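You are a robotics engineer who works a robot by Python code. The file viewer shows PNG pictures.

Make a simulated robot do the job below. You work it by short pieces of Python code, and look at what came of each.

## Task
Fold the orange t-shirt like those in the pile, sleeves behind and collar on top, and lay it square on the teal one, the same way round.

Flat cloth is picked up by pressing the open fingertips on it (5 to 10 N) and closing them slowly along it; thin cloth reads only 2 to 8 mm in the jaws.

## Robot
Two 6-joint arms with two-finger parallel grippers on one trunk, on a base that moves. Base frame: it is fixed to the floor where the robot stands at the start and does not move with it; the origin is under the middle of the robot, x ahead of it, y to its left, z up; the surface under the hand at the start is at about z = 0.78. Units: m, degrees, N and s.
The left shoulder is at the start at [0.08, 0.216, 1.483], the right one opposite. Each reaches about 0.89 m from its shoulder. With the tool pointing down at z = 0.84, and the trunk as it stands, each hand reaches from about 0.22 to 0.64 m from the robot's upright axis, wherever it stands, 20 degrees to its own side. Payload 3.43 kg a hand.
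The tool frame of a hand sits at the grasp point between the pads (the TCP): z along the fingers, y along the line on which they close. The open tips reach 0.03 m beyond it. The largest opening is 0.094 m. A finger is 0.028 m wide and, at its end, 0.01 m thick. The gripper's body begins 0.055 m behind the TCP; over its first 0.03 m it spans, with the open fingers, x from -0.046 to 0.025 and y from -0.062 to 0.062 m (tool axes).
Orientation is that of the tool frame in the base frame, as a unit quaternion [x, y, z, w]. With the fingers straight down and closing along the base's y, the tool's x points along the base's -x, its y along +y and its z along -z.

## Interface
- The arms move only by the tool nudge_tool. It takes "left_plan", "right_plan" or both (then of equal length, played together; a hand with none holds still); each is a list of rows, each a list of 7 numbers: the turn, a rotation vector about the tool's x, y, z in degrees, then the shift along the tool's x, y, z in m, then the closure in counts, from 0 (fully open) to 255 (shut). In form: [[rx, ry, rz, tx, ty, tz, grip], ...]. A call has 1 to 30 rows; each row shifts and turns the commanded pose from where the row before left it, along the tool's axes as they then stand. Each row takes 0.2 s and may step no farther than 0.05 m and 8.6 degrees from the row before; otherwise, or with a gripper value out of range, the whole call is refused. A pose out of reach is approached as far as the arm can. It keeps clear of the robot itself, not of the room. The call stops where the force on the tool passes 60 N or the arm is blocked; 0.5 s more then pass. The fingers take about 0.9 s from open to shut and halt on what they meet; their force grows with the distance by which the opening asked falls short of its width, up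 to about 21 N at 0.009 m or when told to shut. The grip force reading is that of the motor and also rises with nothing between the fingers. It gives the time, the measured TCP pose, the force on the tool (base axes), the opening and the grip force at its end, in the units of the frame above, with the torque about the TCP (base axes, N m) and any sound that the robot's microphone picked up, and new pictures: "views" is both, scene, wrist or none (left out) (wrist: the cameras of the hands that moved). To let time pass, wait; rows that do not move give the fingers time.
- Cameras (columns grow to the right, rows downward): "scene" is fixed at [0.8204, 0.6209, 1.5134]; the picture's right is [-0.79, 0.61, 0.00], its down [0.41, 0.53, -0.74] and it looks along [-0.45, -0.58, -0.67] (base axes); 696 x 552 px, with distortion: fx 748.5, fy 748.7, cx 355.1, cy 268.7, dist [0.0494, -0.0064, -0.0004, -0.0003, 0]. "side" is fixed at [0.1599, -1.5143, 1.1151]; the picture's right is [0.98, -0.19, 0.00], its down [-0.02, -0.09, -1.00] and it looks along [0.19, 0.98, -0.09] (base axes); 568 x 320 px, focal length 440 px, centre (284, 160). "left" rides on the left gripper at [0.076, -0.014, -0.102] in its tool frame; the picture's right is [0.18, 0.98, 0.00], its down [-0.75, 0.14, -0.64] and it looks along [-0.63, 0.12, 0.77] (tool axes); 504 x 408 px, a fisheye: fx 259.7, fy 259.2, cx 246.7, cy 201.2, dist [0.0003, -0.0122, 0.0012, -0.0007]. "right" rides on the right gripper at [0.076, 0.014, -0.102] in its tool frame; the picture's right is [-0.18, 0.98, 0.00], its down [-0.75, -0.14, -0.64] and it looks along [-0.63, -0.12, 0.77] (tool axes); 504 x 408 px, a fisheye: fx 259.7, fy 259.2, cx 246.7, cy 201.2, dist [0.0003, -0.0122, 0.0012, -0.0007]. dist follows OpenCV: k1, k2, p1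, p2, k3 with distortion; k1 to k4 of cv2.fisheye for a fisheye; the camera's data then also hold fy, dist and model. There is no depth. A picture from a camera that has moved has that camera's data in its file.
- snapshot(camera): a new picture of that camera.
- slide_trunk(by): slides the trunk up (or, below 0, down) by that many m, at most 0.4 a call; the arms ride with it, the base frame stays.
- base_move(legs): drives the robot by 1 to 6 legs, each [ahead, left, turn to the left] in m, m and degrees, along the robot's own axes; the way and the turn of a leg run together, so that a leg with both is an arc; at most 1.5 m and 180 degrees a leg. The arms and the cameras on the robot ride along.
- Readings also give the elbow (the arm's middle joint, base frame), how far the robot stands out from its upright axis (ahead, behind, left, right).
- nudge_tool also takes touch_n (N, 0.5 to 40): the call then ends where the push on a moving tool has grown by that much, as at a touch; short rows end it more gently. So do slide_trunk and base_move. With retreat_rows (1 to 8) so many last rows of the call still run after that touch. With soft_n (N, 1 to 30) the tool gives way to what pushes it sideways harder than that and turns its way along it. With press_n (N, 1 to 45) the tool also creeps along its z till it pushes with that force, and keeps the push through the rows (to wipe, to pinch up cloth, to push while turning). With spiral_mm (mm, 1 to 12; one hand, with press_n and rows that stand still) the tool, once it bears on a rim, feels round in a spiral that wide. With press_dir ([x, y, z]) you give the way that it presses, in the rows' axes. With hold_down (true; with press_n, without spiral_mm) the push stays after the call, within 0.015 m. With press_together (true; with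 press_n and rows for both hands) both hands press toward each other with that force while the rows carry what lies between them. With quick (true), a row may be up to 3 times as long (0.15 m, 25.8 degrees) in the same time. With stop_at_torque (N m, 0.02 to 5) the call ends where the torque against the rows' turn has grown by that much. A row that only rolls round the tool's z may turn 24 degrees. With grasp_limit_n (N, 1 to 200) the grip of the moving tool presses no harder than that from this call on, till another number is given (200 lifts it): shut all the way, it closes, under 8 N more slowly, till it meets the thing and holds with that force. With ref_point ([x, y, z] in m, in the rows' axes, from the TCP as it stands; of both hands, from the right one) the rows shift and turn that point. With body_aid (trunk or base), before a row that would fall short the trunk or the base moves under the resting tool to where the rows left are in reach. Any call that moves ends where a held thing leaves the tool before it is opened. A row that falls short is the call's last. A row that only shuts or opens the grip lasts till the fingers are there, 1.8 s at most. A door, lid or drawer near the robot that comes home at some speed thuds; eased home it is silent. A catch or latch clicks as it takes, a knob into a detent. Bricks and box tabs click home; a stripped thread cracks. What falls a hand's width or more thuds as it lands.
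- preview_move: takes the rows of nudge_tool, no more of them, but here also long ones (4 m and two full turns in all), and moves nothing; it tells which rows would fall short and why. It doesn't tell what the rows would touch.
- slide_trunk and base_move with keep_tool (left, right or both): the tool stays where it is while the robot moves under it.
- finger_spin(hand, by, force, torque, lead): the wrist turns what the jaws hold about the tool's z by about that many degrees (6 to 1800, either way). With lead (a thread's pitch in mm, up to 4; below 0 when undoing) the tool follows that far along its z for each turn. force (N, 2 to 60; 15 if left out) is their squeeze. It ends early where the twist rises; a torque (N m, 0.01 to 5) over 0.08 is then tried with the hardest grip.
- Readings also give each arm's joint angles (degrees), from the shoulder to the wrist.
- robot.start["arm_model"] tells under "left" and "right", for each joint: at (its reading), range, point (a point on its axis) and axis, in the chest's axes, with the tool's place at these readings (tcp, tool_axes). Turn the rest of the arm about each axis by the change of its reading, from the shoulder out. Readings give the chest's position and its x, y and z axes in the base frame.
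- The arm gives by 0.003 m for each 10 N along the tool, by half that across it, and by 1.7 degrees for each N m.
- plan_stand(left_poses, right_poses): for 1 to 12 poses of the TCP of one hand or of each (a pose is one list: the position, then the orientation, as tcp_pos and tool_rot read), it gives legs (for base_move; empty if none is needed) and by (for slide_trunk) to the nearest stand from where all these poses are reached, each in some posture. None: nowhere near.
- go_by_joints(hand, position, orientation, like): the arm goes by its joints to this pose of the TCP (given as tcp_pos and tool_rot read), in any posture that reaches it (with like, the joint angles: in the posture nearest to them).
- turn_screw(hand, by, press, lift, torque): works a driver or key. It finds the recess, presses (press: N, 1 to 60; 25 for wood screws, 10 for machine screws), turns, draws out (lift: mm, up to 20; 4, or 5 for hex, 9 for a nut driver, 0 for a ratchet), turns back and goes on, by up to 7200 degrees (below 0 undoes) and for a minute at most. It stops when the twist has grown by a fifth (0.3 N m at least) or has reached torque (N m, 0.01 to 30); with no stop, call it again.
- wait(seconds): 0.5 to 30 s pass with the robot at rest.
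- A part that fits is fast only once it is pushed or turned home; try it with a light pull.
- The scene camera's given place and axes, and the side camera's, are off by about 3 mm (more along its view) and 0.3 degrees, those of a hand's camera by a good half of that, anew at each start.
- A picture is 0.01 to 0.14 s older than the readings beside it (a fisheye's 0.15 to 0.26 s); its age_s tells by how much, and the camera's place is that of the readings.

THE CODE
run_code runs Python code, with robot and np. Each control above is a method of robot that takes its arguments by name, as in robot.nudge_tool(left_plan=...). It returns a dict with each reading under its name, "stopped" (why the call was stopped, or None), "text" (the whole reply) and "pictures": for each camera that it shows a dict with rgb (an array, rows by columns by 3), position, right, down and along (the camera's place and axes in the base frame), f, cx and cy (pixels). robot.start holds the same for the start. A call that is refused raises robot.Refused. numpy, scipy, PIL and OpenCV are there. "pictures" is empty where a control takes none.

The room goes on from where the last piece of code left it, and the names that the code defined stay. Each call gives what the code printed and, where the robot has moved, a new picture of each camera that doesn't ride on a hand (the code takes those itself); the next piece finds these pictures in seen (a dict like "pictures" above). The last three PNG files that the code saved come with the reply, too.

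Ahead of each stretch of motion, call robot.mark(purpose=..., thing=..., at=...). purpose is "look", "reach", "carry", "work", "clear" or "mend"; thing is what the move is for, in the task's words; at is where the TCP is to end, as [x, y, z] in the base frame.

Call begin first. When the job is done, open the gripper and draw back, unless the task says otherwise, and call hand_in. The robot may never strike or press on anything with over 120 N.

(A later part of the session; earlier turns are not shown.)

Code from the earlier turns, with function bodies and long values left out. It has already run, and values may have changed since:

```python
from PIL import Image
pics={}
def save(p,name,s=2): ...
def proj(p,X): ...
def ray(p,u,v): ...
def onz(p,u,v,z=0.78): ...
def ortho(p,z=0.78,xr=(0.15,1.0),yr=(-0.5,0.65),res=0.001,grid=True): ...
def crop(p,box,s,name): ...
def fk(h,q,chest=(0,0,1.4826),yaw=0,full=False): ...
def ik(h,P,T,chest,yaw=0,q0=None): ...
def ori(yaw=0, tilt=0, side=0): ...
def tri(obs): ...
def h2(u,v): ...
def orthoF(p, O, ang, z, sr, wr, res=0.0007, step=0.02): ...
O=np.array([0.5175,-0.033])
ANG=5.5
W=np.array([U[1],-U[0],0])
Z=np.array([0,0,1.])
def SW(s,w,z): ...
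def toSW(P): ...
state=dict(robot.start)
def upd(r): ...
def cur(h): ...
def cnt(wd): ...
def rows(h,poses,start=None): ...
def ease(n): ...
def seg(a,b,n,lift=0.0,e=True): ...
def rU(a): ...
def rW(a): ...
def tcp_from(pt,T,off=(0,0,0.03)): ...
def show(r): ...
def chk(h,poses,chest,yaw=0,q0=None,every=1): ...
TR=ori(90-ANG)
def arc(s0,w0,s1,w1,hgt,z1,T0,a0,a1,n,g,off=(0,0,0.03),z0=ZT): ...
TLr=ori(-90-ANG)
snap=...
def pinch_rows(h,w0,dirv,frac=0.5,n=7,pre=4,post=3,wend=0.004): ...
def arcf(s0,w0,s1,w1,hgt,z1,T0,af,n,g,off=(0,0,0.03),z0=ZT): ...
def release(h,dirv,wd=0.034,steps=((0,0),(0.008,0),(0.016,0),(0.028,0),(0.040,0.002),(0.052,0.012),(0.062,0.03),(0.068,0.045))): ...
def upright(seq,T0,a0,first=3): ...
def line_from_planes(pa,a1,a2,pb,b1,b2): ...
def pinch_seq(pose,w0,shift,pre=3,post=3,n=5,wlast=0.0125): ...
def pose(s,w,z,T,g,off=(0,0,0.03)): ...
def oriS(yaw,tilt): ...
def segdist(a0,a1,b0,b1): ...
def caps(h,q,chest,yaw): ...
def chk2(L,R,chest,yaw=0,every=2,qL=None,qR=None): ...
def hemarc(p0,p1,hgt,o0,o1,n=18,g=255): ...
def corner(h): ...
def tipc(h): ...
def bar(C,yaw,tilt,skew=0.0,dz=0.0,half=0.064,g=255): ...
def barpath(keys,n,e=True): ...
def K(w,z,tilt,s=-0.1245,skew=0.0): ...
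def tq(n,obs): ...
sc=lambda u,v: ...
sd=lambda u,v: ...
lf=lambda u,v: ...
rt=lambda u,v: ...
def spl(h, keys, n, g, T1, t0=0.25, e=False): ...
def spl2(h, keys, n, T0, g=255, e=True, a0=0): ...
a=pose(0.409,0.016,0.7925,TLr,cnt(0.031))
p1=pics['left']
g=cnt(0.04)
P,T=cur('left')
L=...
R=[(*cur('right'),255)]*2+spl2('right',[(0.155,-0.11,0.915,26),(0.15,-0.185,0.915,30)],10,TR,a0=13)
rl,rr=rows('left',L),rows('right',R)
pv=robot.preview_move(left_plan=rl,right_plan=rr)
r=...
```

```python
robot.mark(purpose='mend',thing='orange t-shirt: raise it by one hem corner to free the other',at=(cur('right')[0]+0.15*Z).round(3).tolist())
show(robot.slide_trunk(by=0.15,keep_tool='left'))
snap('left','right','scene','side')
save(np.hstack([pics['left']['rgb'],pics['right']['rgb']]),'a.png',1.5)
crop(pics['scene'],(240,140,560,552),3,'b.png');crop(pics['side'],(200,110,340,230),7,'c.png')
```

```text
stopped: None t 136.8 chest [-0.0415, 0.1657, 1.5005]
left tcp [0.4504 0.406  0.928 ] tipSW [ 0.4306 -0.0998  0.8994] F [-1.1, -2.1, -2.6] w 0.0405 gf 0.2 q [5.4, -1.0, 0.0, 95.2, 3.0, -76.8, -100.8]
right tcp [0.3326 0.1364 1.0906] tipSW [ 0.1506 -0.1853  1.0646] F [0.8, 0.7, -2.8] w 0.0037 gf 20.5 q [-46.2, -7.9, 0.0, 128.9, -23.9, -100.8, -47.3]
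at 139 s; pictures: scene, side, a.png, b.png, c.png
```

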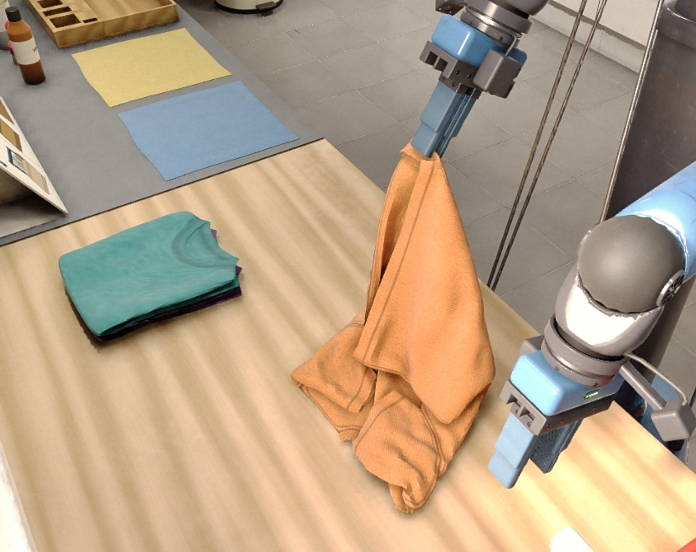

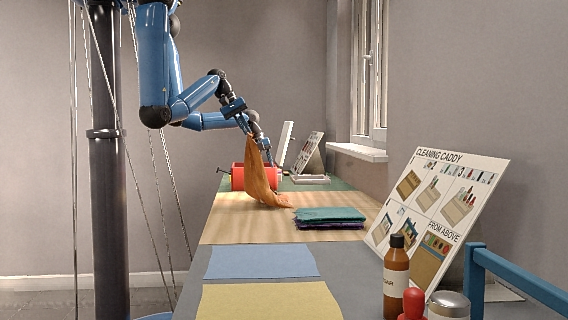

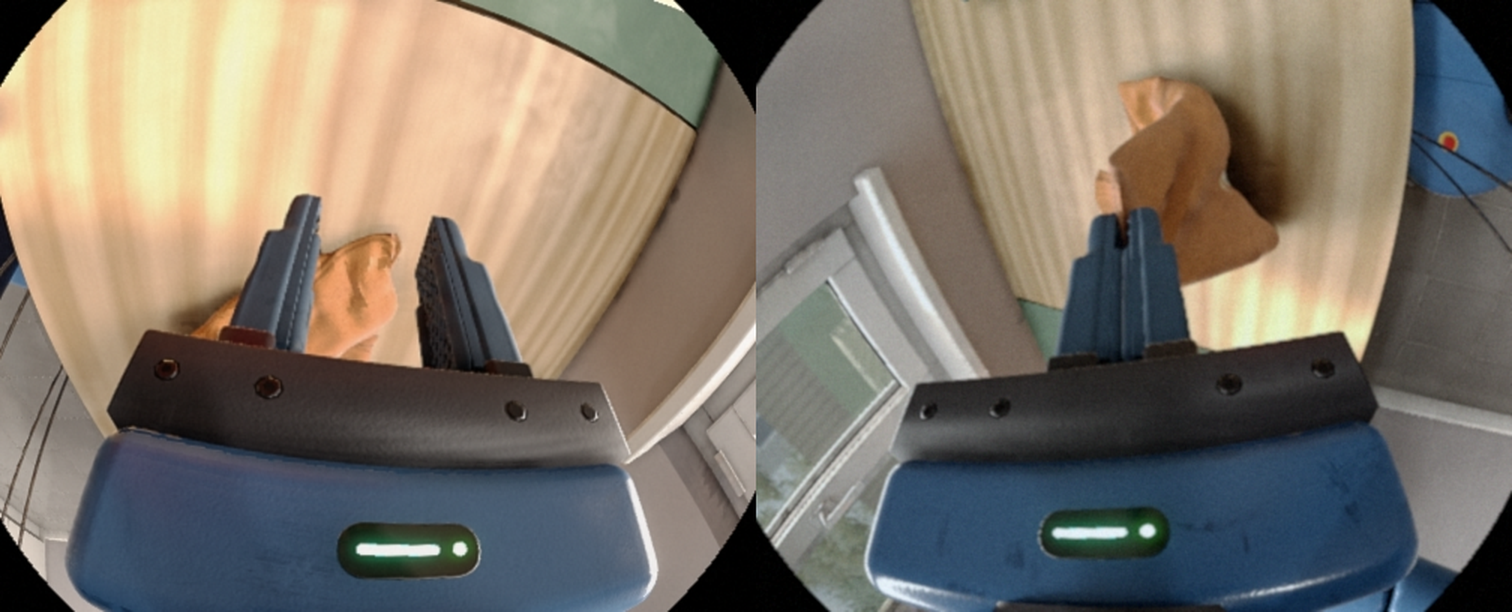

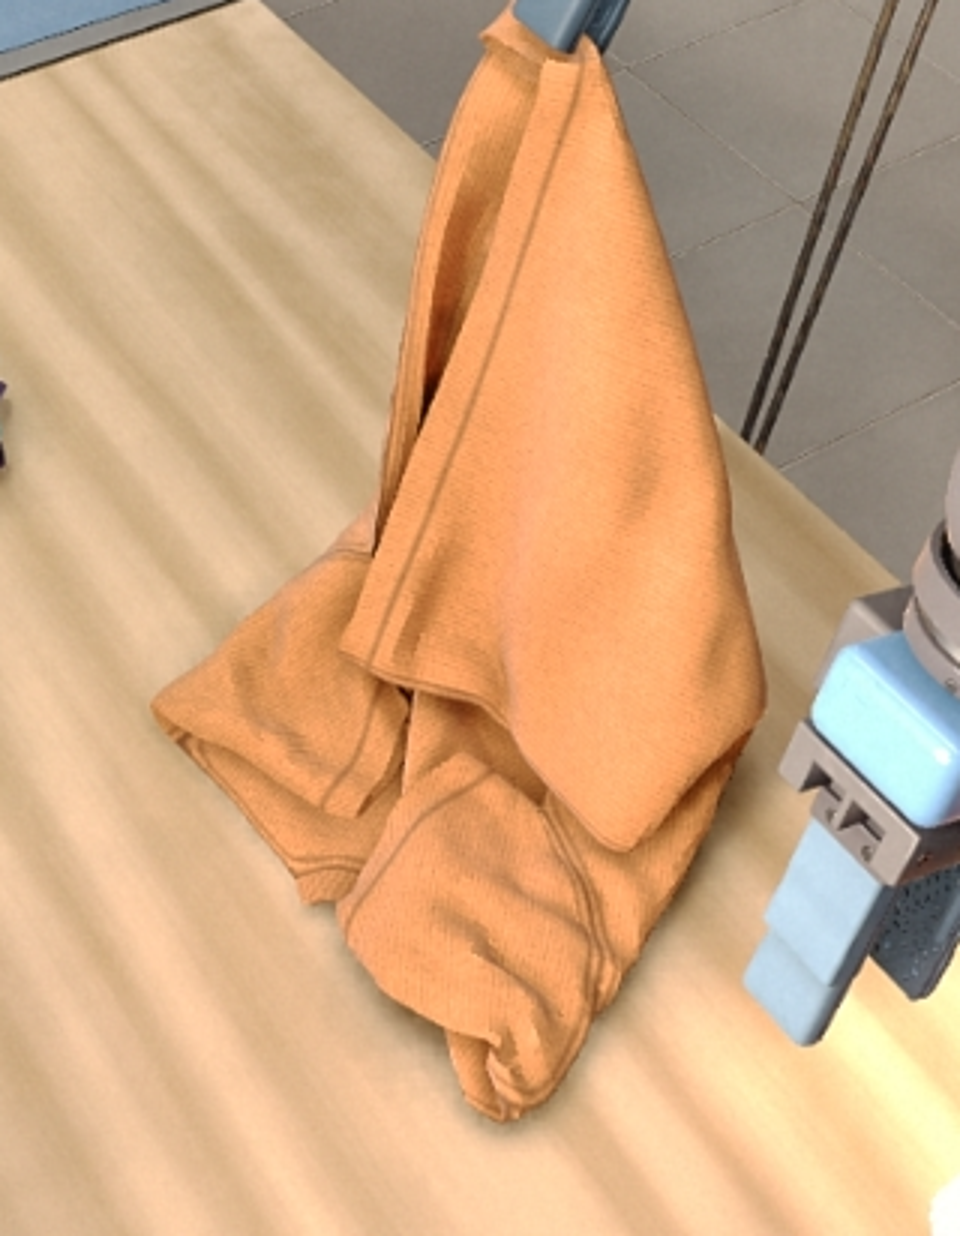

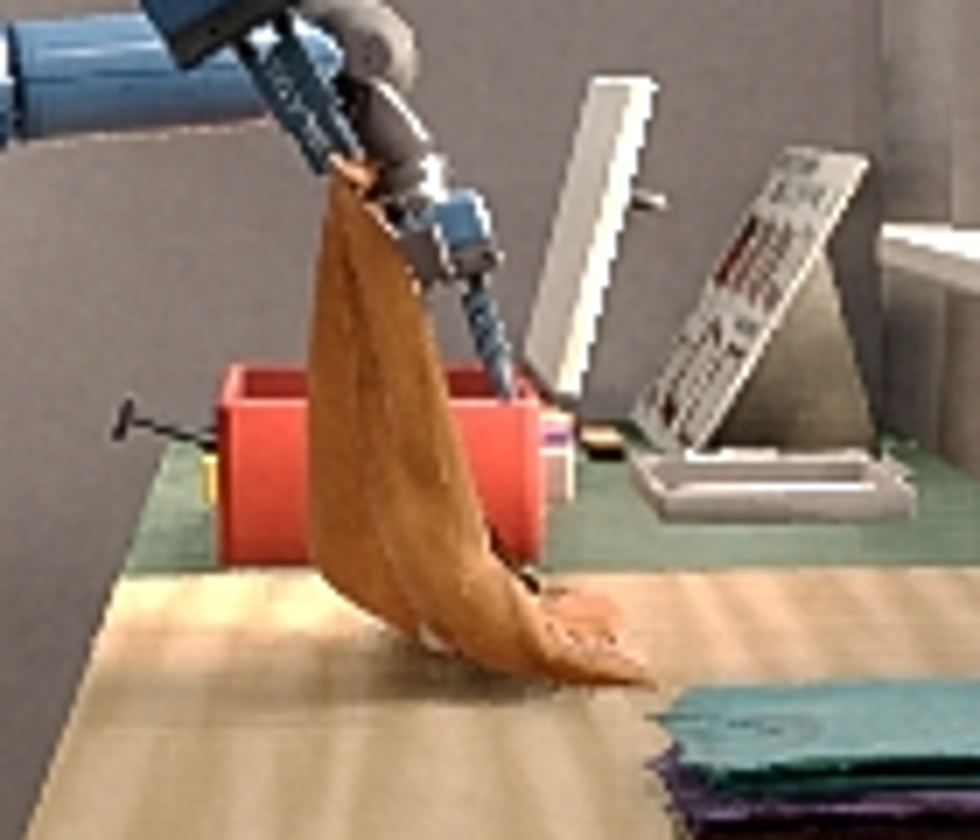

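```python
sc=lambda u,v:(240+(u+.5)/3-.5,140+(v+.5)/3-.5)
sd=lambda u,v:(200+(u+.5)/7-.5,110+(v+.5)/7-.5)
tq('corner',[(pics['scene'],sc(340,651)),(pics['side'],sd(542,593))])
PH=SW(*tipc('right'))
Cn=tri([(pics['scene'],sc(340,651)),(pics['side'],sd(542,593))]); print('hem length',np.linalg.norm(Cn-PH), Cn)
# side seam points: depth from the length along the seam and the distance to the held corner
for uv,l in (((410,684),None),((470,700),None),((520,755),None),((622,848),None)):
    d=ray(pics['scene'],*sc(*uv));c0=pics['scene']['position']
    ts=np.linspace(0.75,1.0,11);print(uv,[(toSW(c0+d*t).round(3).tolist(),round(np.linalg.norm(c0+d*t-PH),3)) for t in ts[3:8]])
crop(pics['side'],(245,165,305,215),16,'a.png');crop(pics['scene'],(330,310,450,420),8,'b.png')
```

```text
corner [ 0.177 -0.078  0.829] [[0.8, -0.5], [0.3, 0.1]]
hem length 0.2599446130544341 [0.45675127 0.15032592 0.82926978]
(410, 684) [([0.243, -0.065, 0.883], np.float64(0.237)), ([0.23, -0.074, 0.864], np.float64(0.243)), ([0.217, -0.084, 0.845], np.float64(0.251)), ([0.204, -0.093, 0.826], np.float64(0.262)), ([0.19, -0.102, 0.807], np.float64(0.274))]
(470, 700) [([0.259, -0.081, 0.88], np.float64(0.238)), ([0.246, -0.091, 0.861], np.float64(0.244)), ([0.234, -0.1, 0.842], np.float64(0.253)), ([0.221, -0.11, 0.822], np.float64(0.263)), ([0.208, -0.12, 0.803], np.float64(0.276))]
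(520, 755) [([0.282, -0.087, 0.868], np.float64(0.256)), ([0.27, -0.097, 0.849], np.float64(0.262)), ([0.258, -0.107, 0.829], np.float64(0.27)), ([0.246, -0.117, 0.81], np.float64(0.28)), ([0.234, -0.127, 0.79], np.float64(0.293))]
(622, 848) [([0.325, -0.102, 0.851], np.float64(0.288)), ([0.314, -0.113, 0.831], np.float64(0.294)), ([0.303, -0.123, 0.811], np.float64(0.302)), ([0.293, -0.133, 0.791], np.float64(0.312)), ([0.282, -0.144, 0.771], np.float64(0.324))]
at 139 s; pictures: a.png, b.png
```

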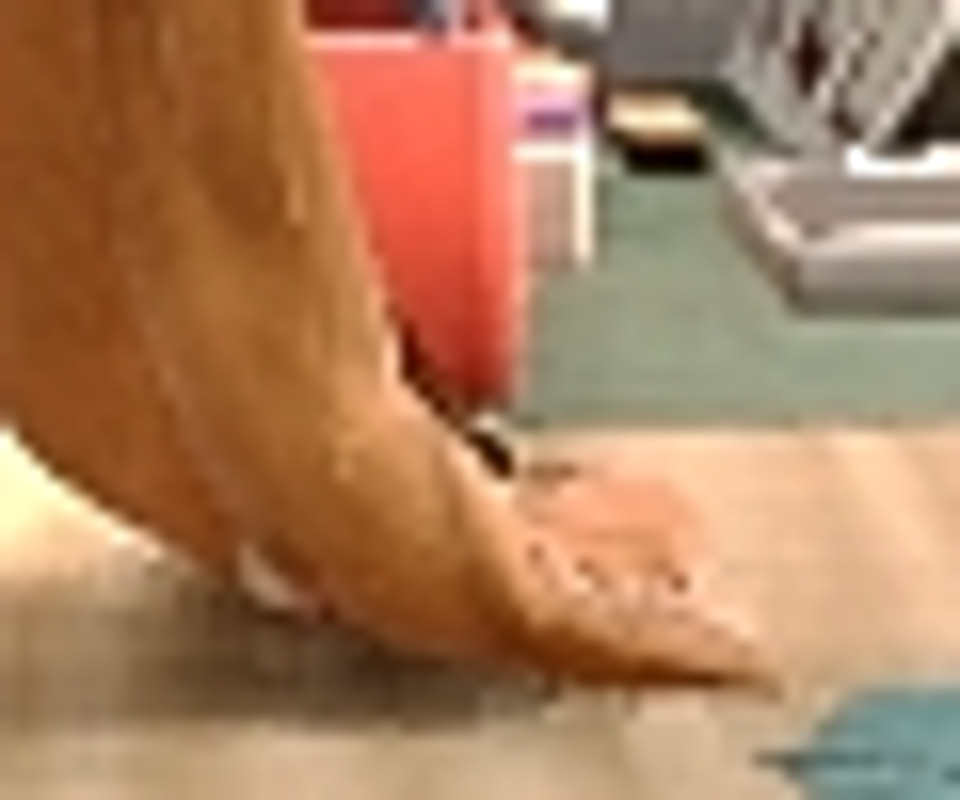

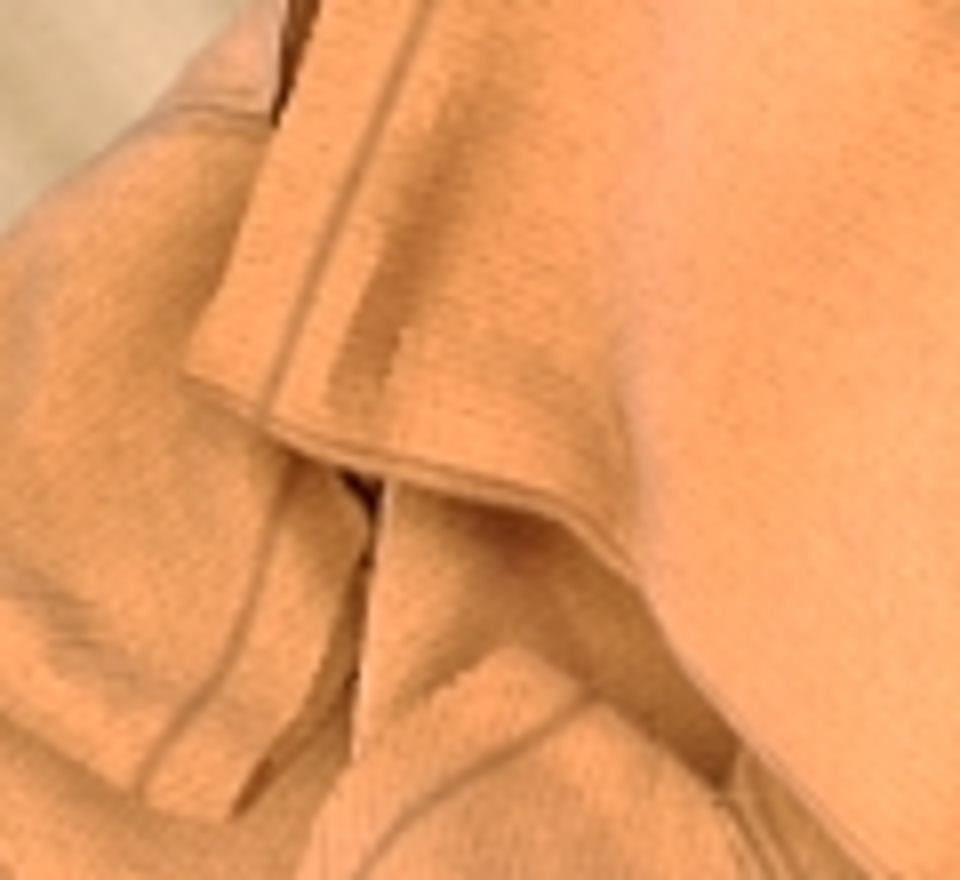

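```python
robot.mark(purpose='mend',thing='hem of the orange t-shirt: put it down clear of the shoulders',at=SW(0.14,-0.28,0.86).round(3).tolist())
R=spl2('right',[(0.145,-0.235,1.03,20),(0.14,-0.278,0.955,12)],6,TR,a0=30)
rr=rows('right',R); pv=robot.preview_move(right_plan=rr); print(pv['text'])
if pv['text'].startswith('every'):
    r=robot.nudge_tool(right_plan=rr,views='none'); show(r)
    show(robot.slide_trunk(by=-0.125,keep_tool='left'))
    g=cnt(0.034);P,T=cur('right')
    R=[(P,T,g)]+spl2('right',[(0.135,-0.275,0.86,14),(0.125,-0.22,0.89,17),(0.115,-0.14,0.895,18)],7,TR,g=g,a0=12)
    robot.mark(purpose='clear',thing='hem of the orange t-shirt',at=R[-1][0].round(3).tolist())
    r=robot.nudge_tool(right_plan=rows('right',R),views='none'); show(r)
    snap('left','right','scene','side')
    save(np.hstack([pics['left']['rgb'],pics['right']['rgb']]),'a.png',1.5)
    save(np.hstack([orthoF(pics[c],O,ANG,0.788,(0.06,0.42),(-0.34,0.08),0.0006,0.02) for c in ('scene','left')]),'b.png',1)
```

```text
every row is in reach
stopped: None t 142.1 chest [-0.0413, 0.1658, 1.5005]
left tcp [0.45   0.4054 0.9289] tipSW [ 0.43   -0.1001  0.9003] F [-1.2, -2.6, -3.2] w 0.0405 gf 0.1 q [5.3, -1.1, 0.0, 95.4, 3.0, -77.0, -100.6]
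right tcp [0.2488 0.1336 0.9853] tipSW [ 0.1402 -0.2771  0.956 ] F [0.4, 0.8, -1.2] w 0.0037 gf 20.7 q [-48.5, -16.0, 0.0, 120.6, -9.8, -96.9, -38.1]
stopped: None t 144.6 chest [-0.0414, 0.1657, 1.3765]
left tcp [0.4503 0.4054 0.9297] tipSW [ 0.4301 -0.0998  0.9011] F [-1.2, -1.6, -0.9] w 0.0405 gf 0.0 q [5.3, 1.9, 0.0, 114.8, 2.9, -99.3, -99.5]
right tcp [0.249  0.1335 0.8602] tipSW [ 0.1401 -0.2769  0.8309] F [1.0, 0.5, -0.9] w 0.0037 gf 20.5 q [-48.4, -16.0, 0.0, 120.4, -9.8, -96.7, -38.1]
stopped: None t 147.3 chest [-0.0418, 0.1657, 1.3767]
left tcp [0.45   0.4054 0.929 ] tipSW [ 0.43   -0.1001  0.9004] F [-0.8, -1.6, -1.5] w 0.0405 gf 0.0 q [5.3, 1.9, 0.0, 114.6, 2.9, -99.1, -99.5]
right tcp [0.3799 0.0956 0.9231] tipSW [ 0.1149 -0.1401  0.8945] F [0.2, 0.5, -1.8] w 0.0337 gf 0.1 q [-28.8, -3.1, 0.0, 119.0, -9.9, -100.8, -59.5]
at 147 s; pictures: scene, side, a.png, b.png
```

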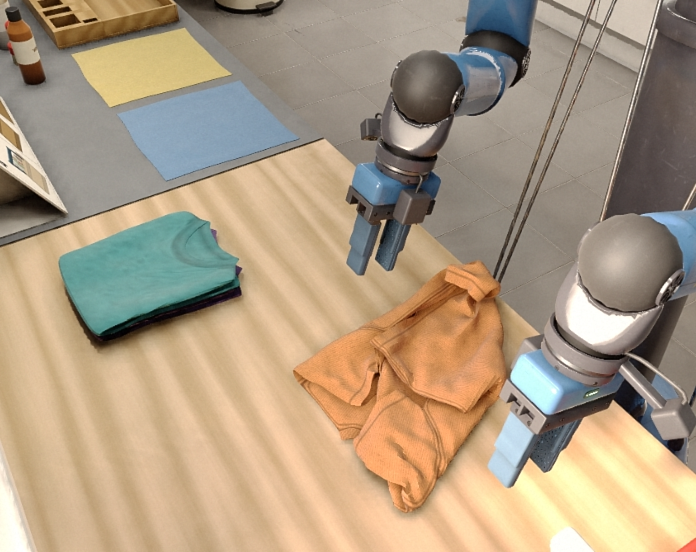

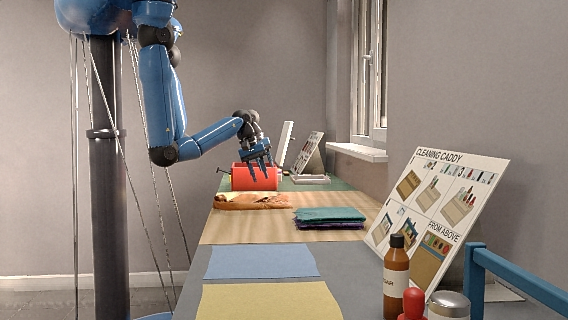

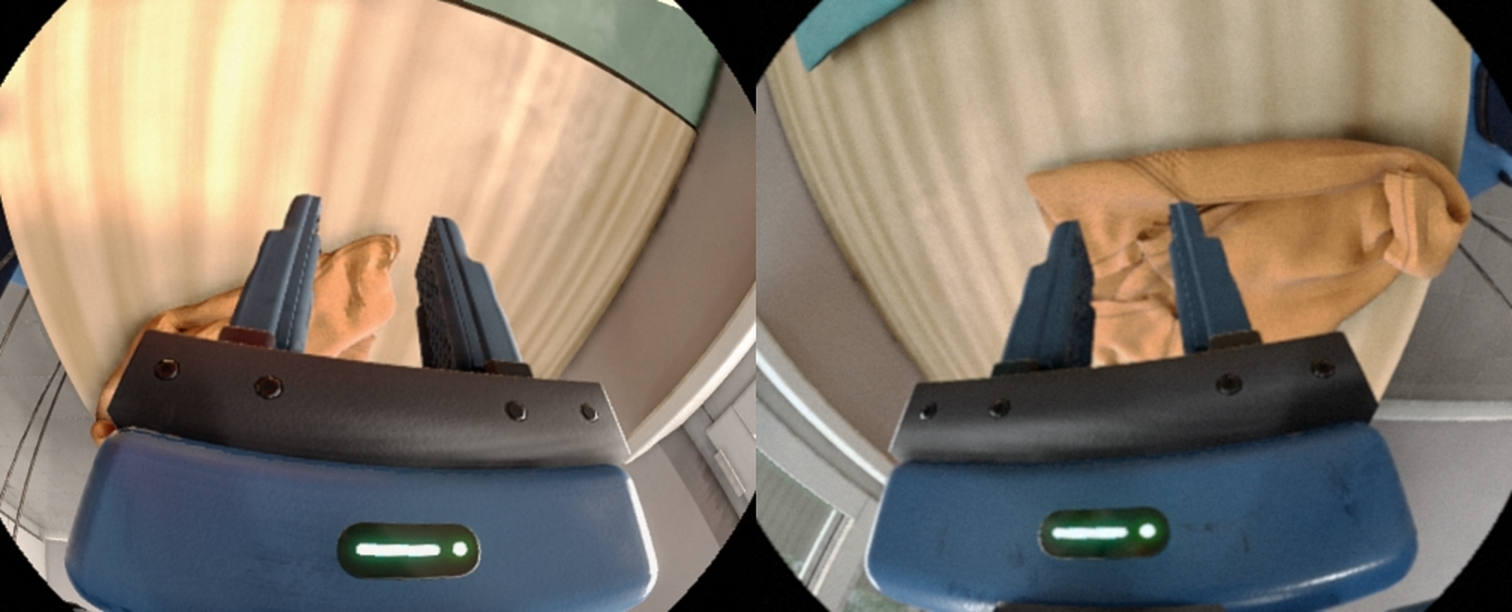

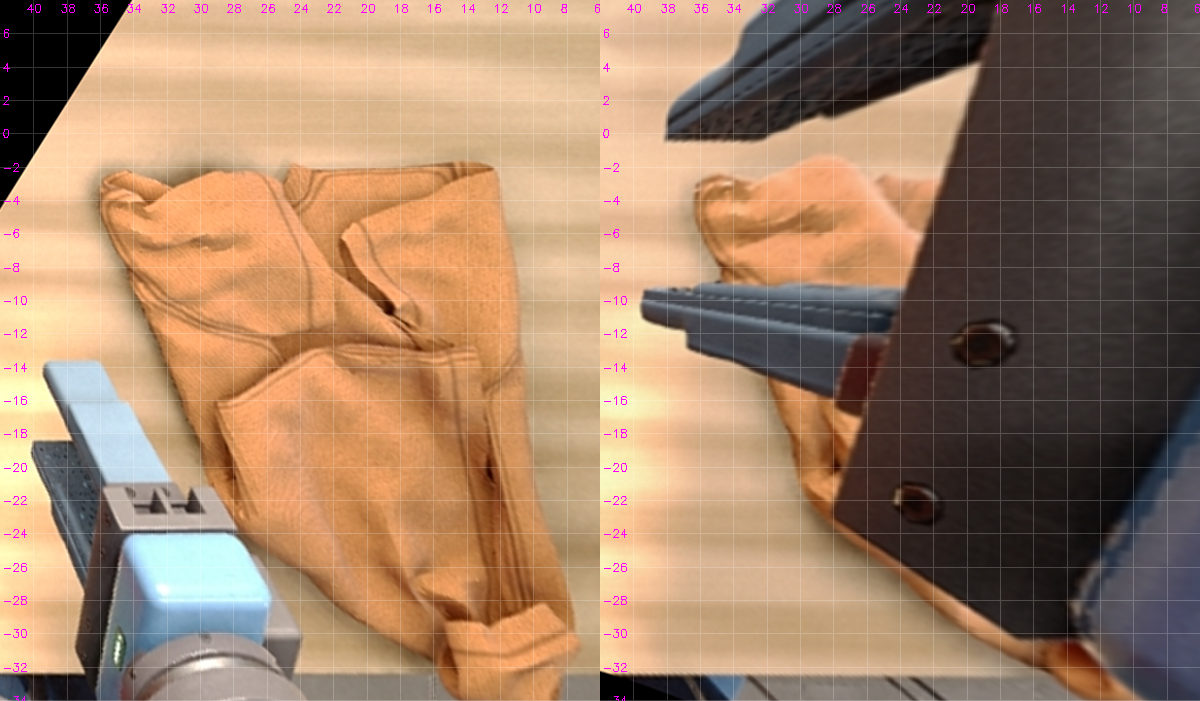

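```python
import time
snap('scene','side','left','right')
save(pics['scene'],'scene.png',2)
im=orthoF(pics['scene'],O,ANG,0.783,(-0.25,0.55),(-0.40,0.25),0.0007,0.02); Image.fromarray(im).save('ortho.png')
Image.fromarray(np.hstack([pics['left']['rgb'],pics['right']['rgb']])).resize((2016,816),Image.LANCZOS).save('hands.png')
print({k:v for k,v in state.items() if k not in ('pictures','text')})
```

```text
{'stopped': None, 'clock': 147.3, 'left_tcp_pos': [0.45, 0.4054, 0.929], 'left_tool_rot': [0.732, 0.664, 0.104, 0.112], 'left_contact_force': [-0.8, -1.6, -1.5], 'left_moment': [0.32, -0.14, 0.12], 'left_gripper_width': 0.0405, 'left_grasp_force': 0.0, 'left_joint angles': [5.3, 1.9, 0.0, 114.6, 2.9, -99.1, -99.5], 'left_elbow': [0.089, 0.385, 1.016], 'right_tcp_pos': [0.3799, 0.0956, 0.9231], 'right_tool_rot': [-0.666, 0.73, -0.114, 0.104], 'right_contact_force': [0.2, 0.5, -1.8], 'right_moment': [0.03, 0.12, 0.08], 'right_gripper_width': 0.0337, 'right_grasp_force': 0.1, 'right_joint angles': [-28.8, -3.1, 0.0, 119.0, -9.9, -100.8, -59.5], 'right_elbow': [0.052, -0.042, 1.013], 'trunk travel left (down, up)': [-0.708, 0.132], 'robot x, y, heading': [-0.0445, 0.1664, -0.2], 'stands out': [0.53, 0.36, 0.35, 0.34], 'chest position': [-0.0418, 0.1657, 1.3767], 'chest axes': [[1.0, -0.0074, 0.0001], [0.0074, 1.0, -0.0001], [-0.0001, 0.0001, 1.0]], 'arm_model': {'left': {'at': [24.53, 16.55, 0.0, 89.29, 0.01, -105.86, -24.53], 'range': [[-107.0, 107.0], [-66.0, 124.0], [0.0, 0.0], [2.0, 147.0], [-164.0, 164.0], [-115.0, 115.0], [-172.0, 172.0]], 'point': [[0.0796, 0.2155, 0.1021], [0.0796, 0.2155, 0.0002], [0.1078, 0.2284, -0.104], [0.2059, 0.2731, -0.3366], [0.3041, 0.3179, -0.3444], [0.493, 0.4042, -0.2855], [0.493, 0.4042, -0.3555]], 'axis': [[-0.0002, -0.0001, 1.0], [0.4152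, -0.9097, 0.0], [0.0, 0.0, 0.0], [0.4152, -0.9097, 0.0], [-0.8751, -0.3994, -0.2732], [0.4152, -0.9097, 0.0002], [0.0, 0.0003, 1.0]], 'slides': [False, False, False, False, False, False, False], 'tcp': [0.493, 0.4041, -0.4905], 'tool_axes': [[-1.0, 0.0, 0.0], [0.0, 1.0, -0.0003], [0.0, -0.0003, -1.0]]}, 'right': {'at': [-24.35, 26.03, 0.0, 89.14, -0.03, -115.16, 24.33], 'range': [[-107.0, 107.0], [-66.0, 124.0], [0.0, 0.0], [2.0, 147.0], [-164.0, 164.0], [-115.0, 115.0], [-172.0, 172.0]], 'point': [[0.0796, -0.2158, 0.1021], [0.0796, -0.2158, 0.0002], [0.1231, -0.1961, -0.0975], [0.2549, -0.1365, -0.3092], [0.353, -0.0921, -0.2994], [0.5311, -0.0115, -0.2076], [0.5311, -0.0115, -0.2776]], 'axis': [[0.0002, 0.0001, -1.0], [0.4123, -0.9111, 0.0], [0.0, 0.0, 0.0], [0.4123, -0.9111, 0.0], [0.8245, 0.3731, 0.4254], [0.4121, -0.9112, 0.0005], [0.0005, -0.0003, -1.0]], 'slides': [False, False, False, False, False, False, False], 'tcp': [0.5312, -0.0115, -0.4126], 'tool_axes': [[-1.0, 0.0, -0.0005], [0.0, 1.0, -0.0003], [0.0005, -0.0003, -1.0]]}}, "left joints allow a turn about the tool's z of": [70.0, -270.0], "right joints allow a turn about the tool's z of": [230.0, -110.0], 'left_mean force': [2.45, -0.94, -0.79], 'right_mean force': [0.22, 0.12, -1.1]}
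at 147 s; pictures: scene.png, ortho.png
```

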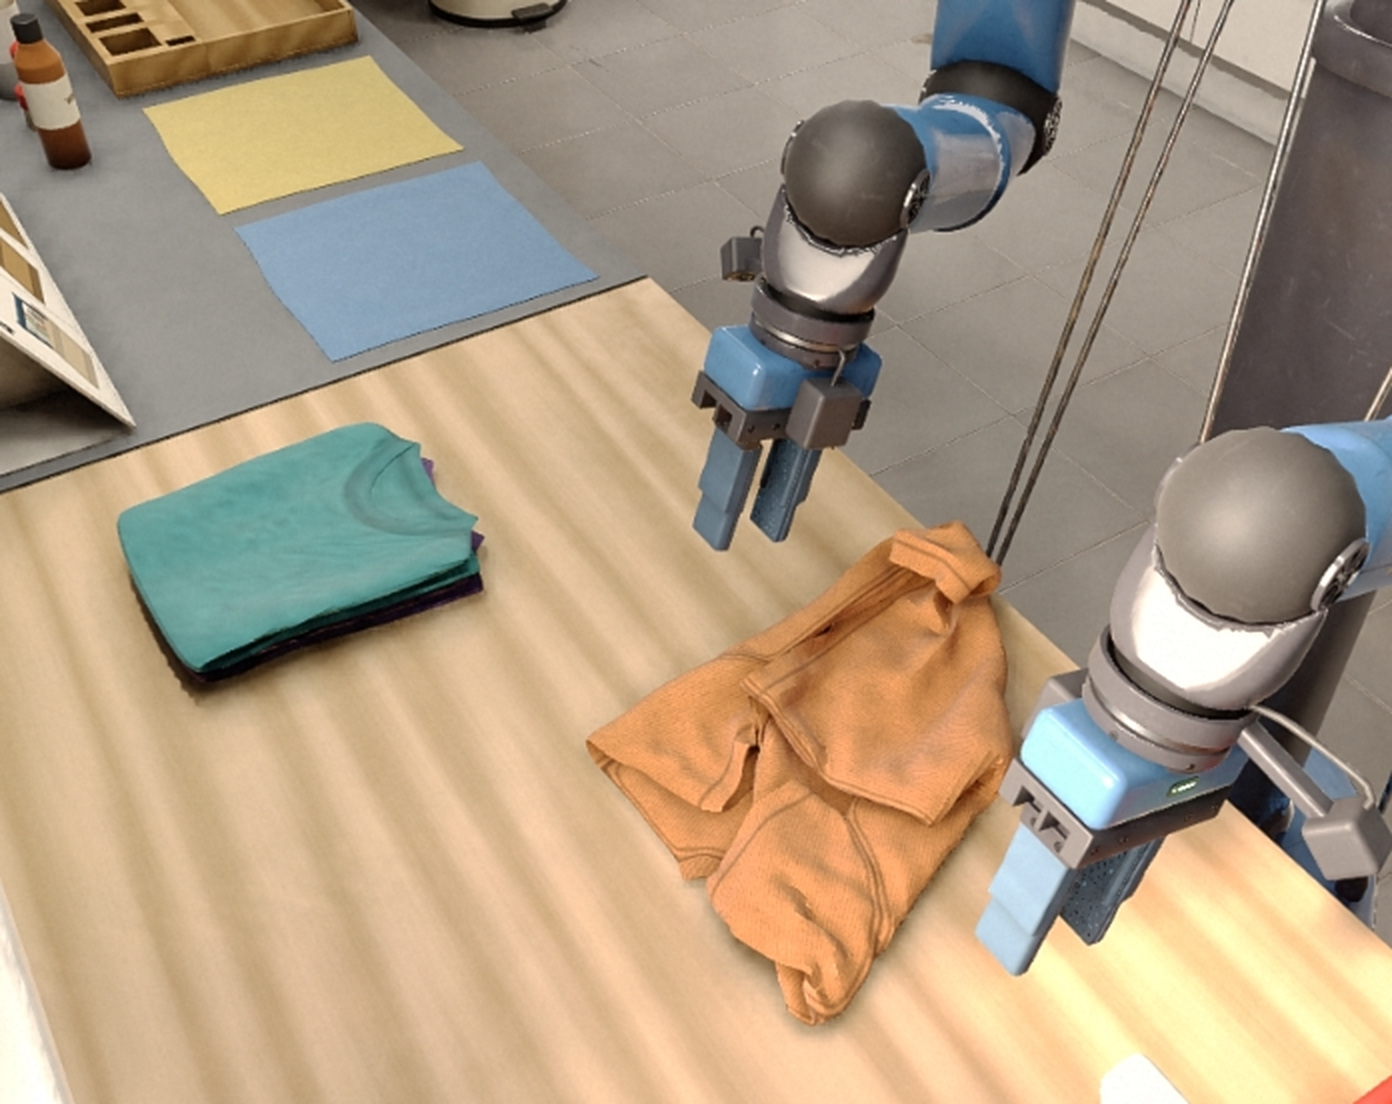

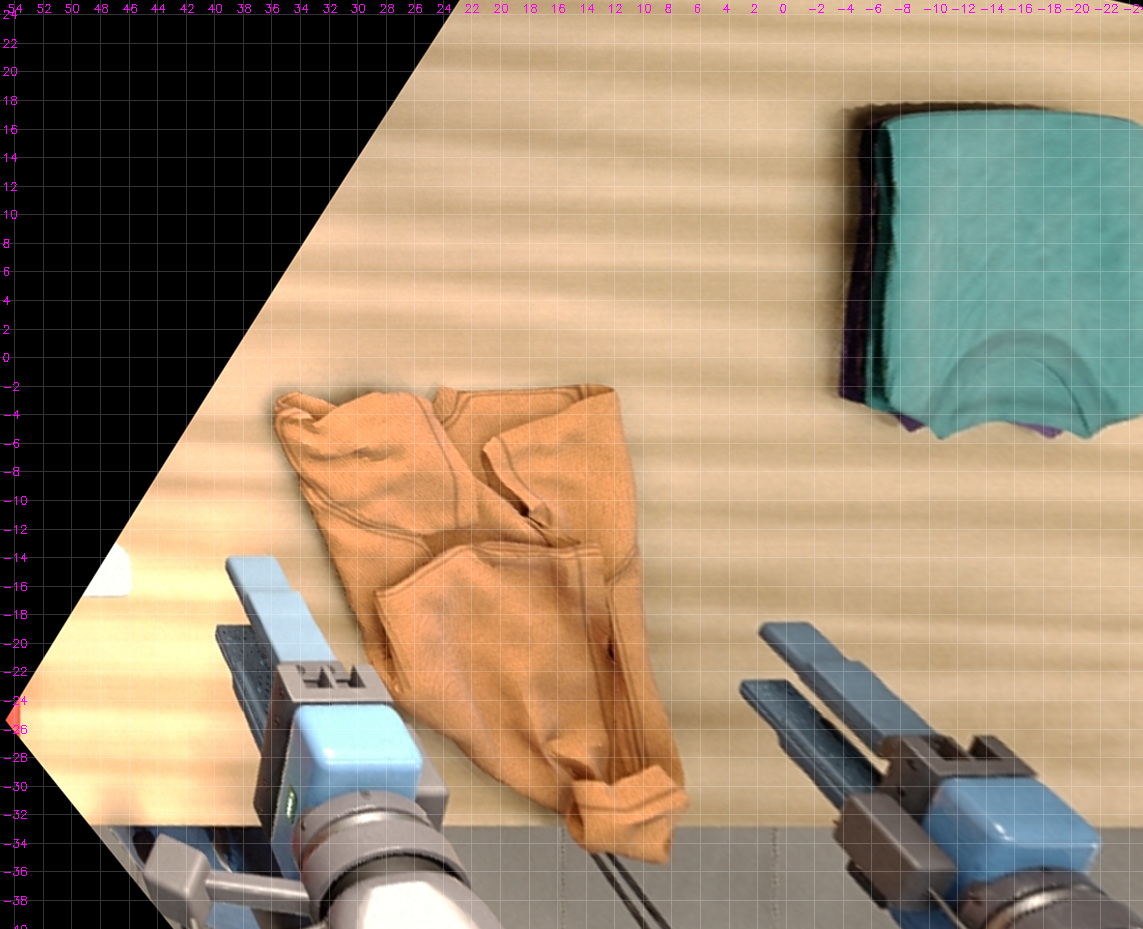

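```python
save(pics['left'],'l.png',2); save(pics['right'],'r.png',2)
crop(pics['scene'],(280,240,520,530),4,'c.png')
```

```text
at 147 s; pictures: l.png, r.png, c.png
```

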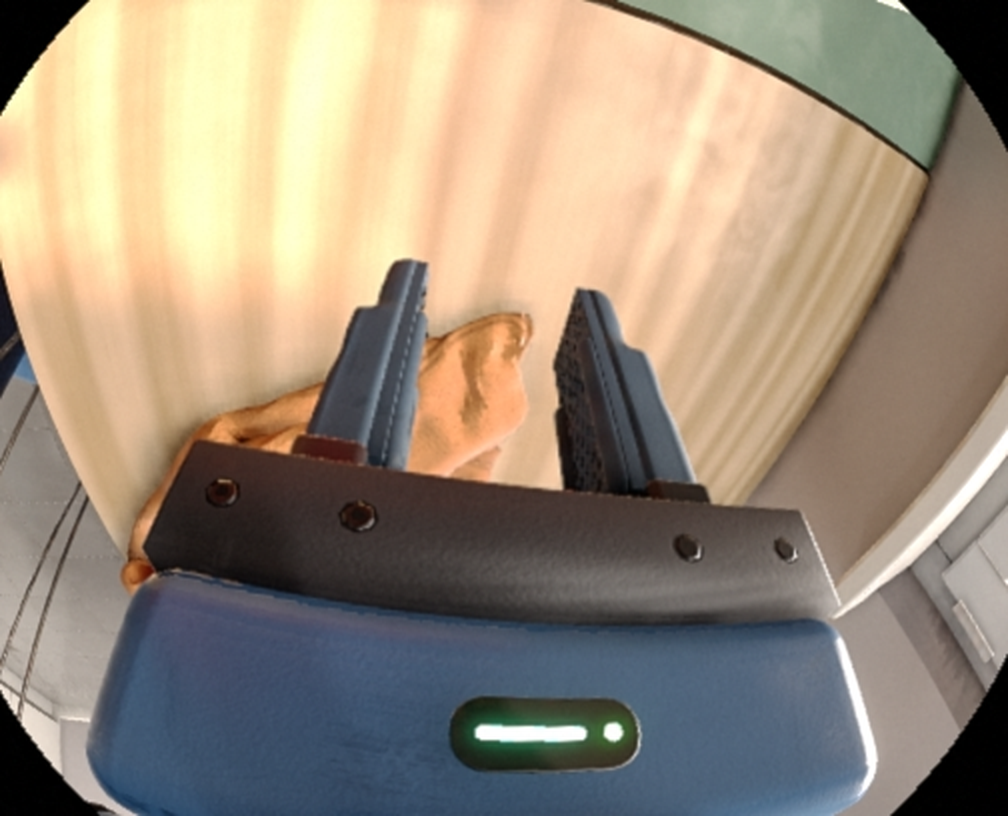

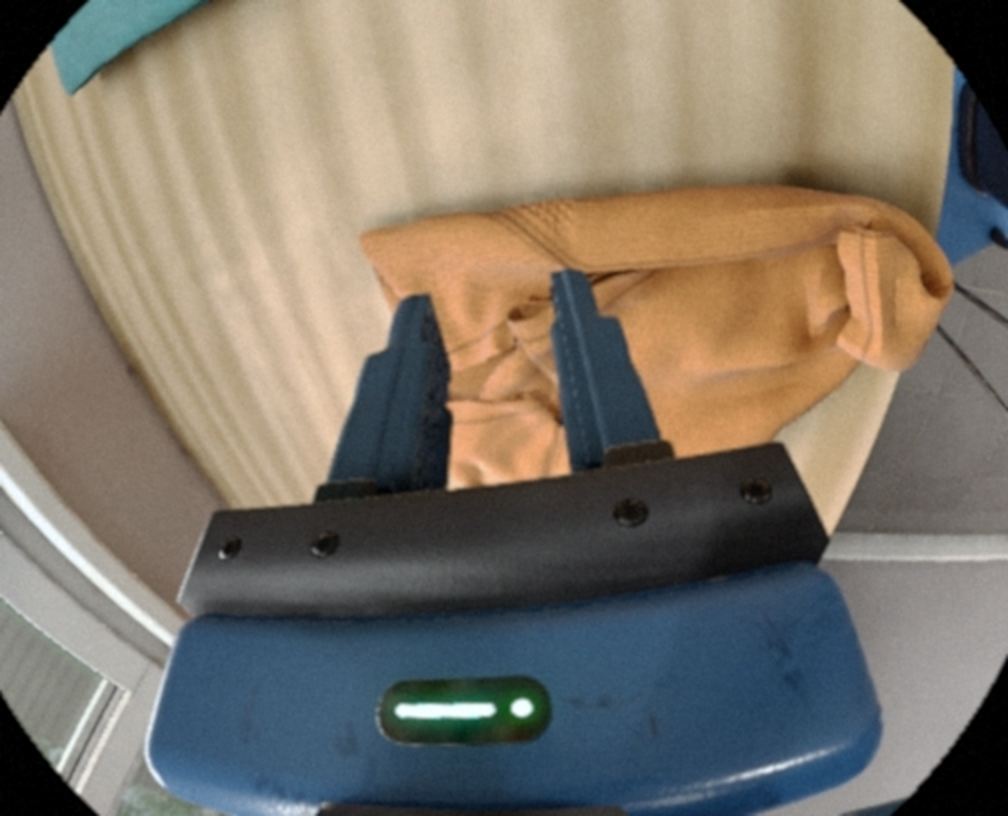

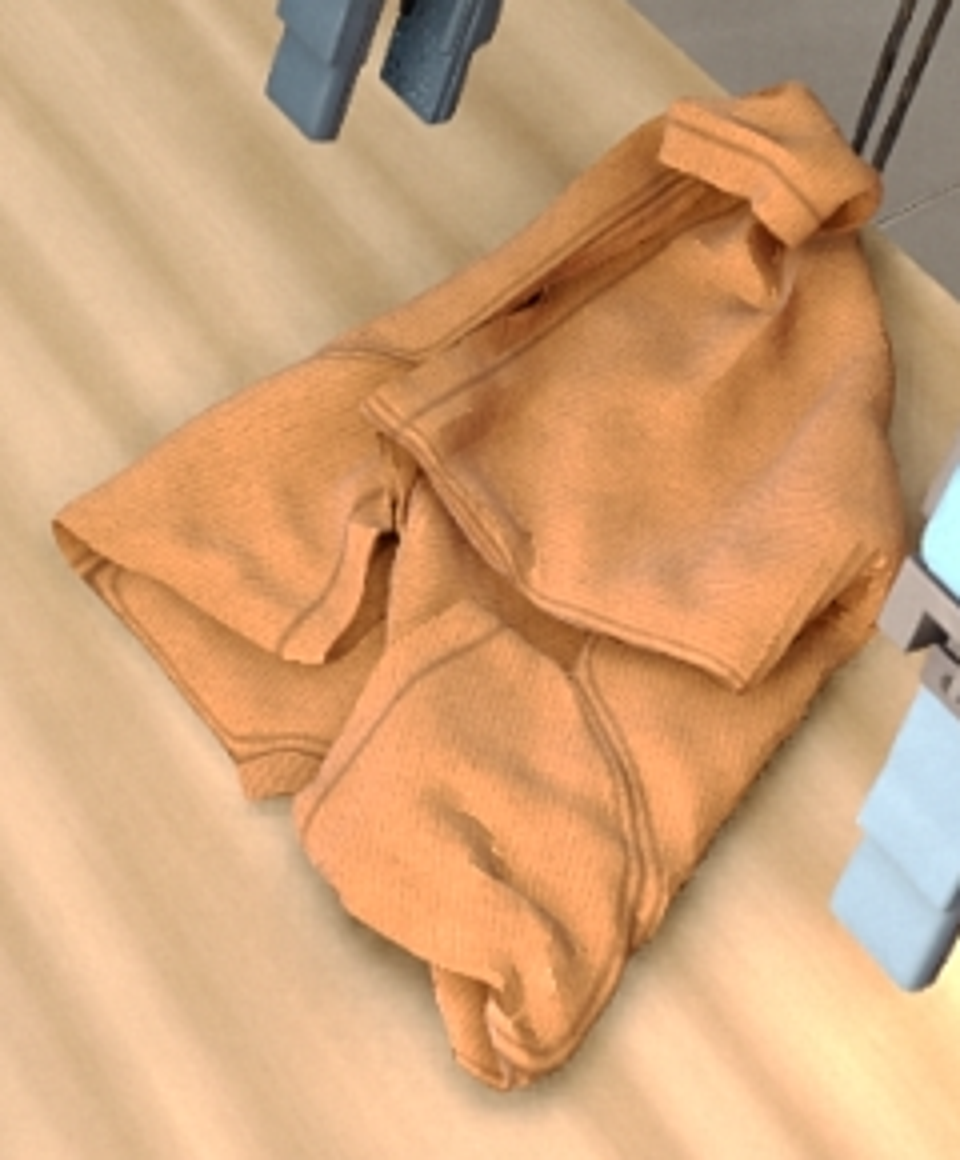

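```python
tq('Lcorner',[(pics['scene'],(407.5,510.5)),(pics['left'],(262.5,158))])
tq('Rcorner',[(pics['scene'],(294,370.5)),(pics['right'],(181,118))])
tq('Lcuff top',[(pics['scene'],(280+298/4,240+835/4)),(pics['right'],(449/2,402/2))])
for c,z in (('left',0.795),('right',0.79)):
    pass
a=orthoF(pics['left'],O,ANG,0.795,(0.24,0.42),(-0.16,0.04),0.0003,0.01)
b=orthoF(pics['scene'],O,ANG,0.795,(0.24,0.42),(-0.16,0.04),0.0003,0.01)
Image.fromarray(np.hstack([a,b])).save('a.png')
a=orthoF(pics['right'],O,ANG,0.79,(0.08,0.26),(-0.16,0.04),0.0003,0.01)
b=orthoF(pics['scene'],O,ANG,0.79,(0.08,0.26),(-0.16,0.04),0.0003,0.01)
Image.fromarray(np.hstack([a,b])).save('b.png')
print(TLr.round(3),TR.round(3),sep='\n')
```

```text
Lcorner [ 0.359 -0.031  0.787] [[0.4, 1.1], [-0.2, 1.0]]
Rcorner [ 0.127 -0.023  0.787] [[1.8, 0.6], [-1.8, -0.9]]
Lcuff top [ 0.259 -0.035  0.774] [[5.7, 0.2], [-4.2, -2.1]]
[[ 0.096  0.995  0.   ]
 [ 0.995 -0.096  0.   ]
 [ 0.     0.    -1.   ]]
[[-0.096 -0.995  0.   ]
 [-0.995  0.096  0.   ]
 [ 0.     0.    -1.   ]]
at 147 s; pictures: a.png, b.png
```

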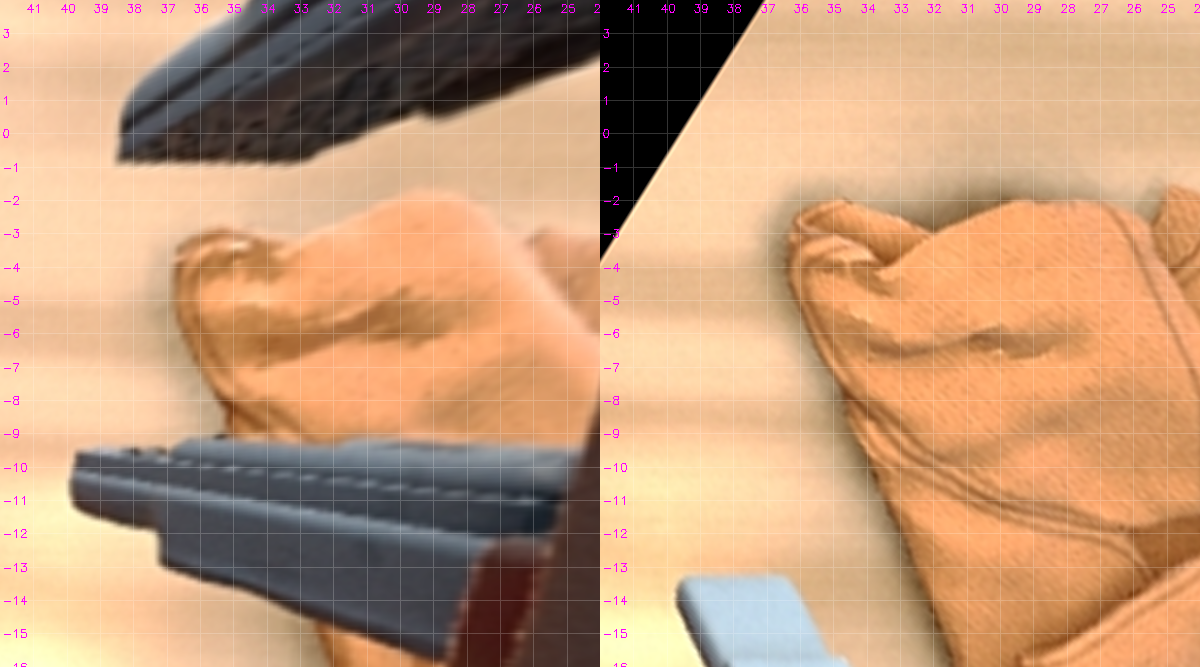

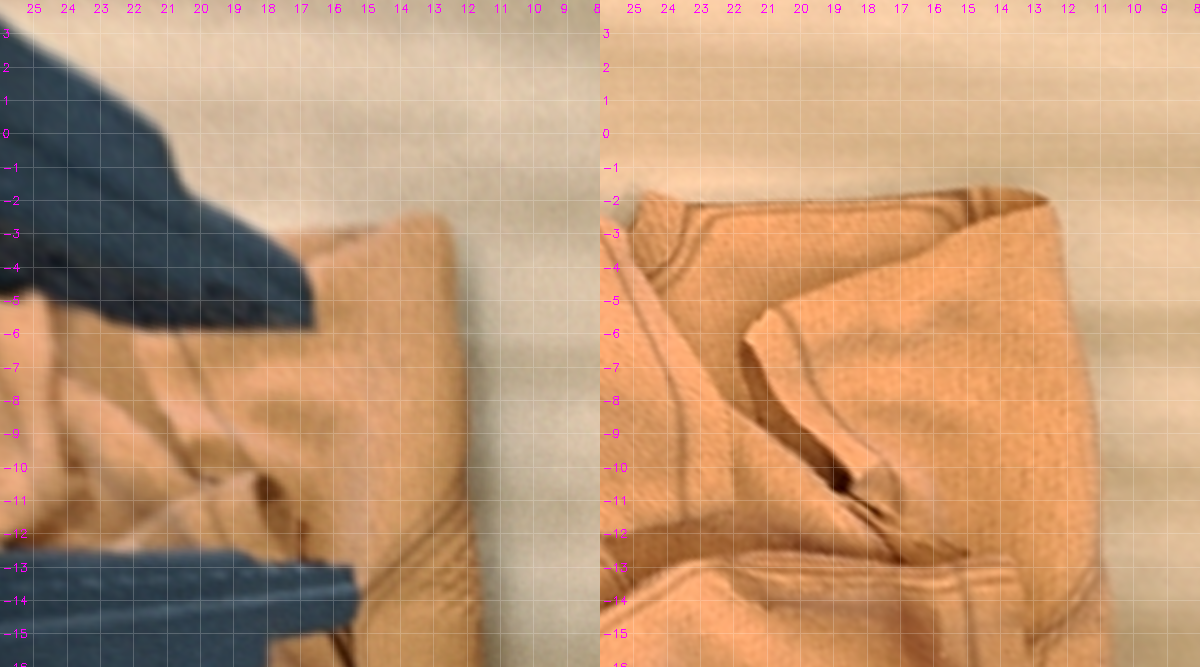

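```python
def feas(bx,cz,w,z,sc=0.21,half=0.135,by=0.1657):
    out=[]
    for a in range(-20,95,10):
        ok=True;el=9
        for h,T0,sg,q0 in (('left',TLr,1,state['left_joint angles']),('right',TR,-1,state['right_joint angles'])):
            p=pose(sc+sg*half,w,z,rU(a)@T0,255)
            q,e=ik(h,p[0],p[1],np.array([bx,by,cz]),0,q0)
            if e>0.5 or abs(q[5])>112 or q[3]>144: ok=False;break
            el=min(el,fk(h,q,np.array([bx,by,cz]),0,True)[2][3][0]-bx)
        if ok: out.append((a,round(float(el),2)))
    return out
for bx,cz in ((-0.17,1.5),(-0.17,1.38),(-0.22,1.5)):
    print('base',bx,cz)
    for w,z in ((-0.055,0.785),(-0.15,1.0),(-0.25,1.1),(-0.25,1.2),(-0.38,1.2),(-0.38,1.1),(-0.38,1.0),(-0.25,0.86),(0.02,0.79)):
        f=feas(bx,cz,w,z); print('  ',w,z,f[:1],f[-1:])
```

```text
base -0.17 1.5
   -0.055 0.785 [] []
   -0.15 1.0 [(0, 0.24)] [(90, 0.05)]
   -0.25 1.1 [(30, 0.08)] [(90, -0.07)]
   -0.25 1.2 [(80, -0.07)] [(90, -0.08)]
   -0.38 1.2 [(90, -0.18)] [(90, -0.18)]
   -0.38 1.1 [(60, -0.17)] [(90, -0.16)]
   -0.38 1.0 [(10, -0.0)] [(90, -0.12)]
   -0.25 0.86 [(-20, 0.23)] [(90, 0.08)]
   0.02 0.79 [] []
base -0.17 1.38
   -0.055 0.785 [(10, 0.29)] [(80, 0.18)]
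   -0.15 1.0 [(20, 0.21)] [(90, 0.02)]
   -0.25 1.1 [(80, -0.06)] [(90, -0.07)]
   -0.25 1.2 [] []
   -0.38 1.2 [] []
   -0.38 1.1 [] []
   -0.38 1.0 [(70, -0.18)] [(90, -0.16)]
   -0.25 0.86 [(0, 0.15)] [(90, -0.03)]
   0.02 0.79 [(30, 0.3)] [(70, 0.25)]
base -0.22 1.5
   -0.055 0.785 [] []
   -0.15 1.0 [(-20, 0.37)] [(90, 0.1)]
   -0.25 1.1 [(20, 0.16)] [(90, -0.03)]
   -0.25 1.2 [(40, 0.15)] [(90, -0.03)]
   -0.38 1.2 [(90, -0.16)] [(90, -0.16)]
   -0.38 1.1 [(60, -0.13)] [(90, -0.14)]
   -0.38 1.0 [(10, 0.05)] [(90, -0.1)]
   -0.25 0.86 [(-20, 0.29)] [(90, 0.13)]
   0.02 0.79 [] []
at 147 s; pictures: none, as the robot has not moved
```

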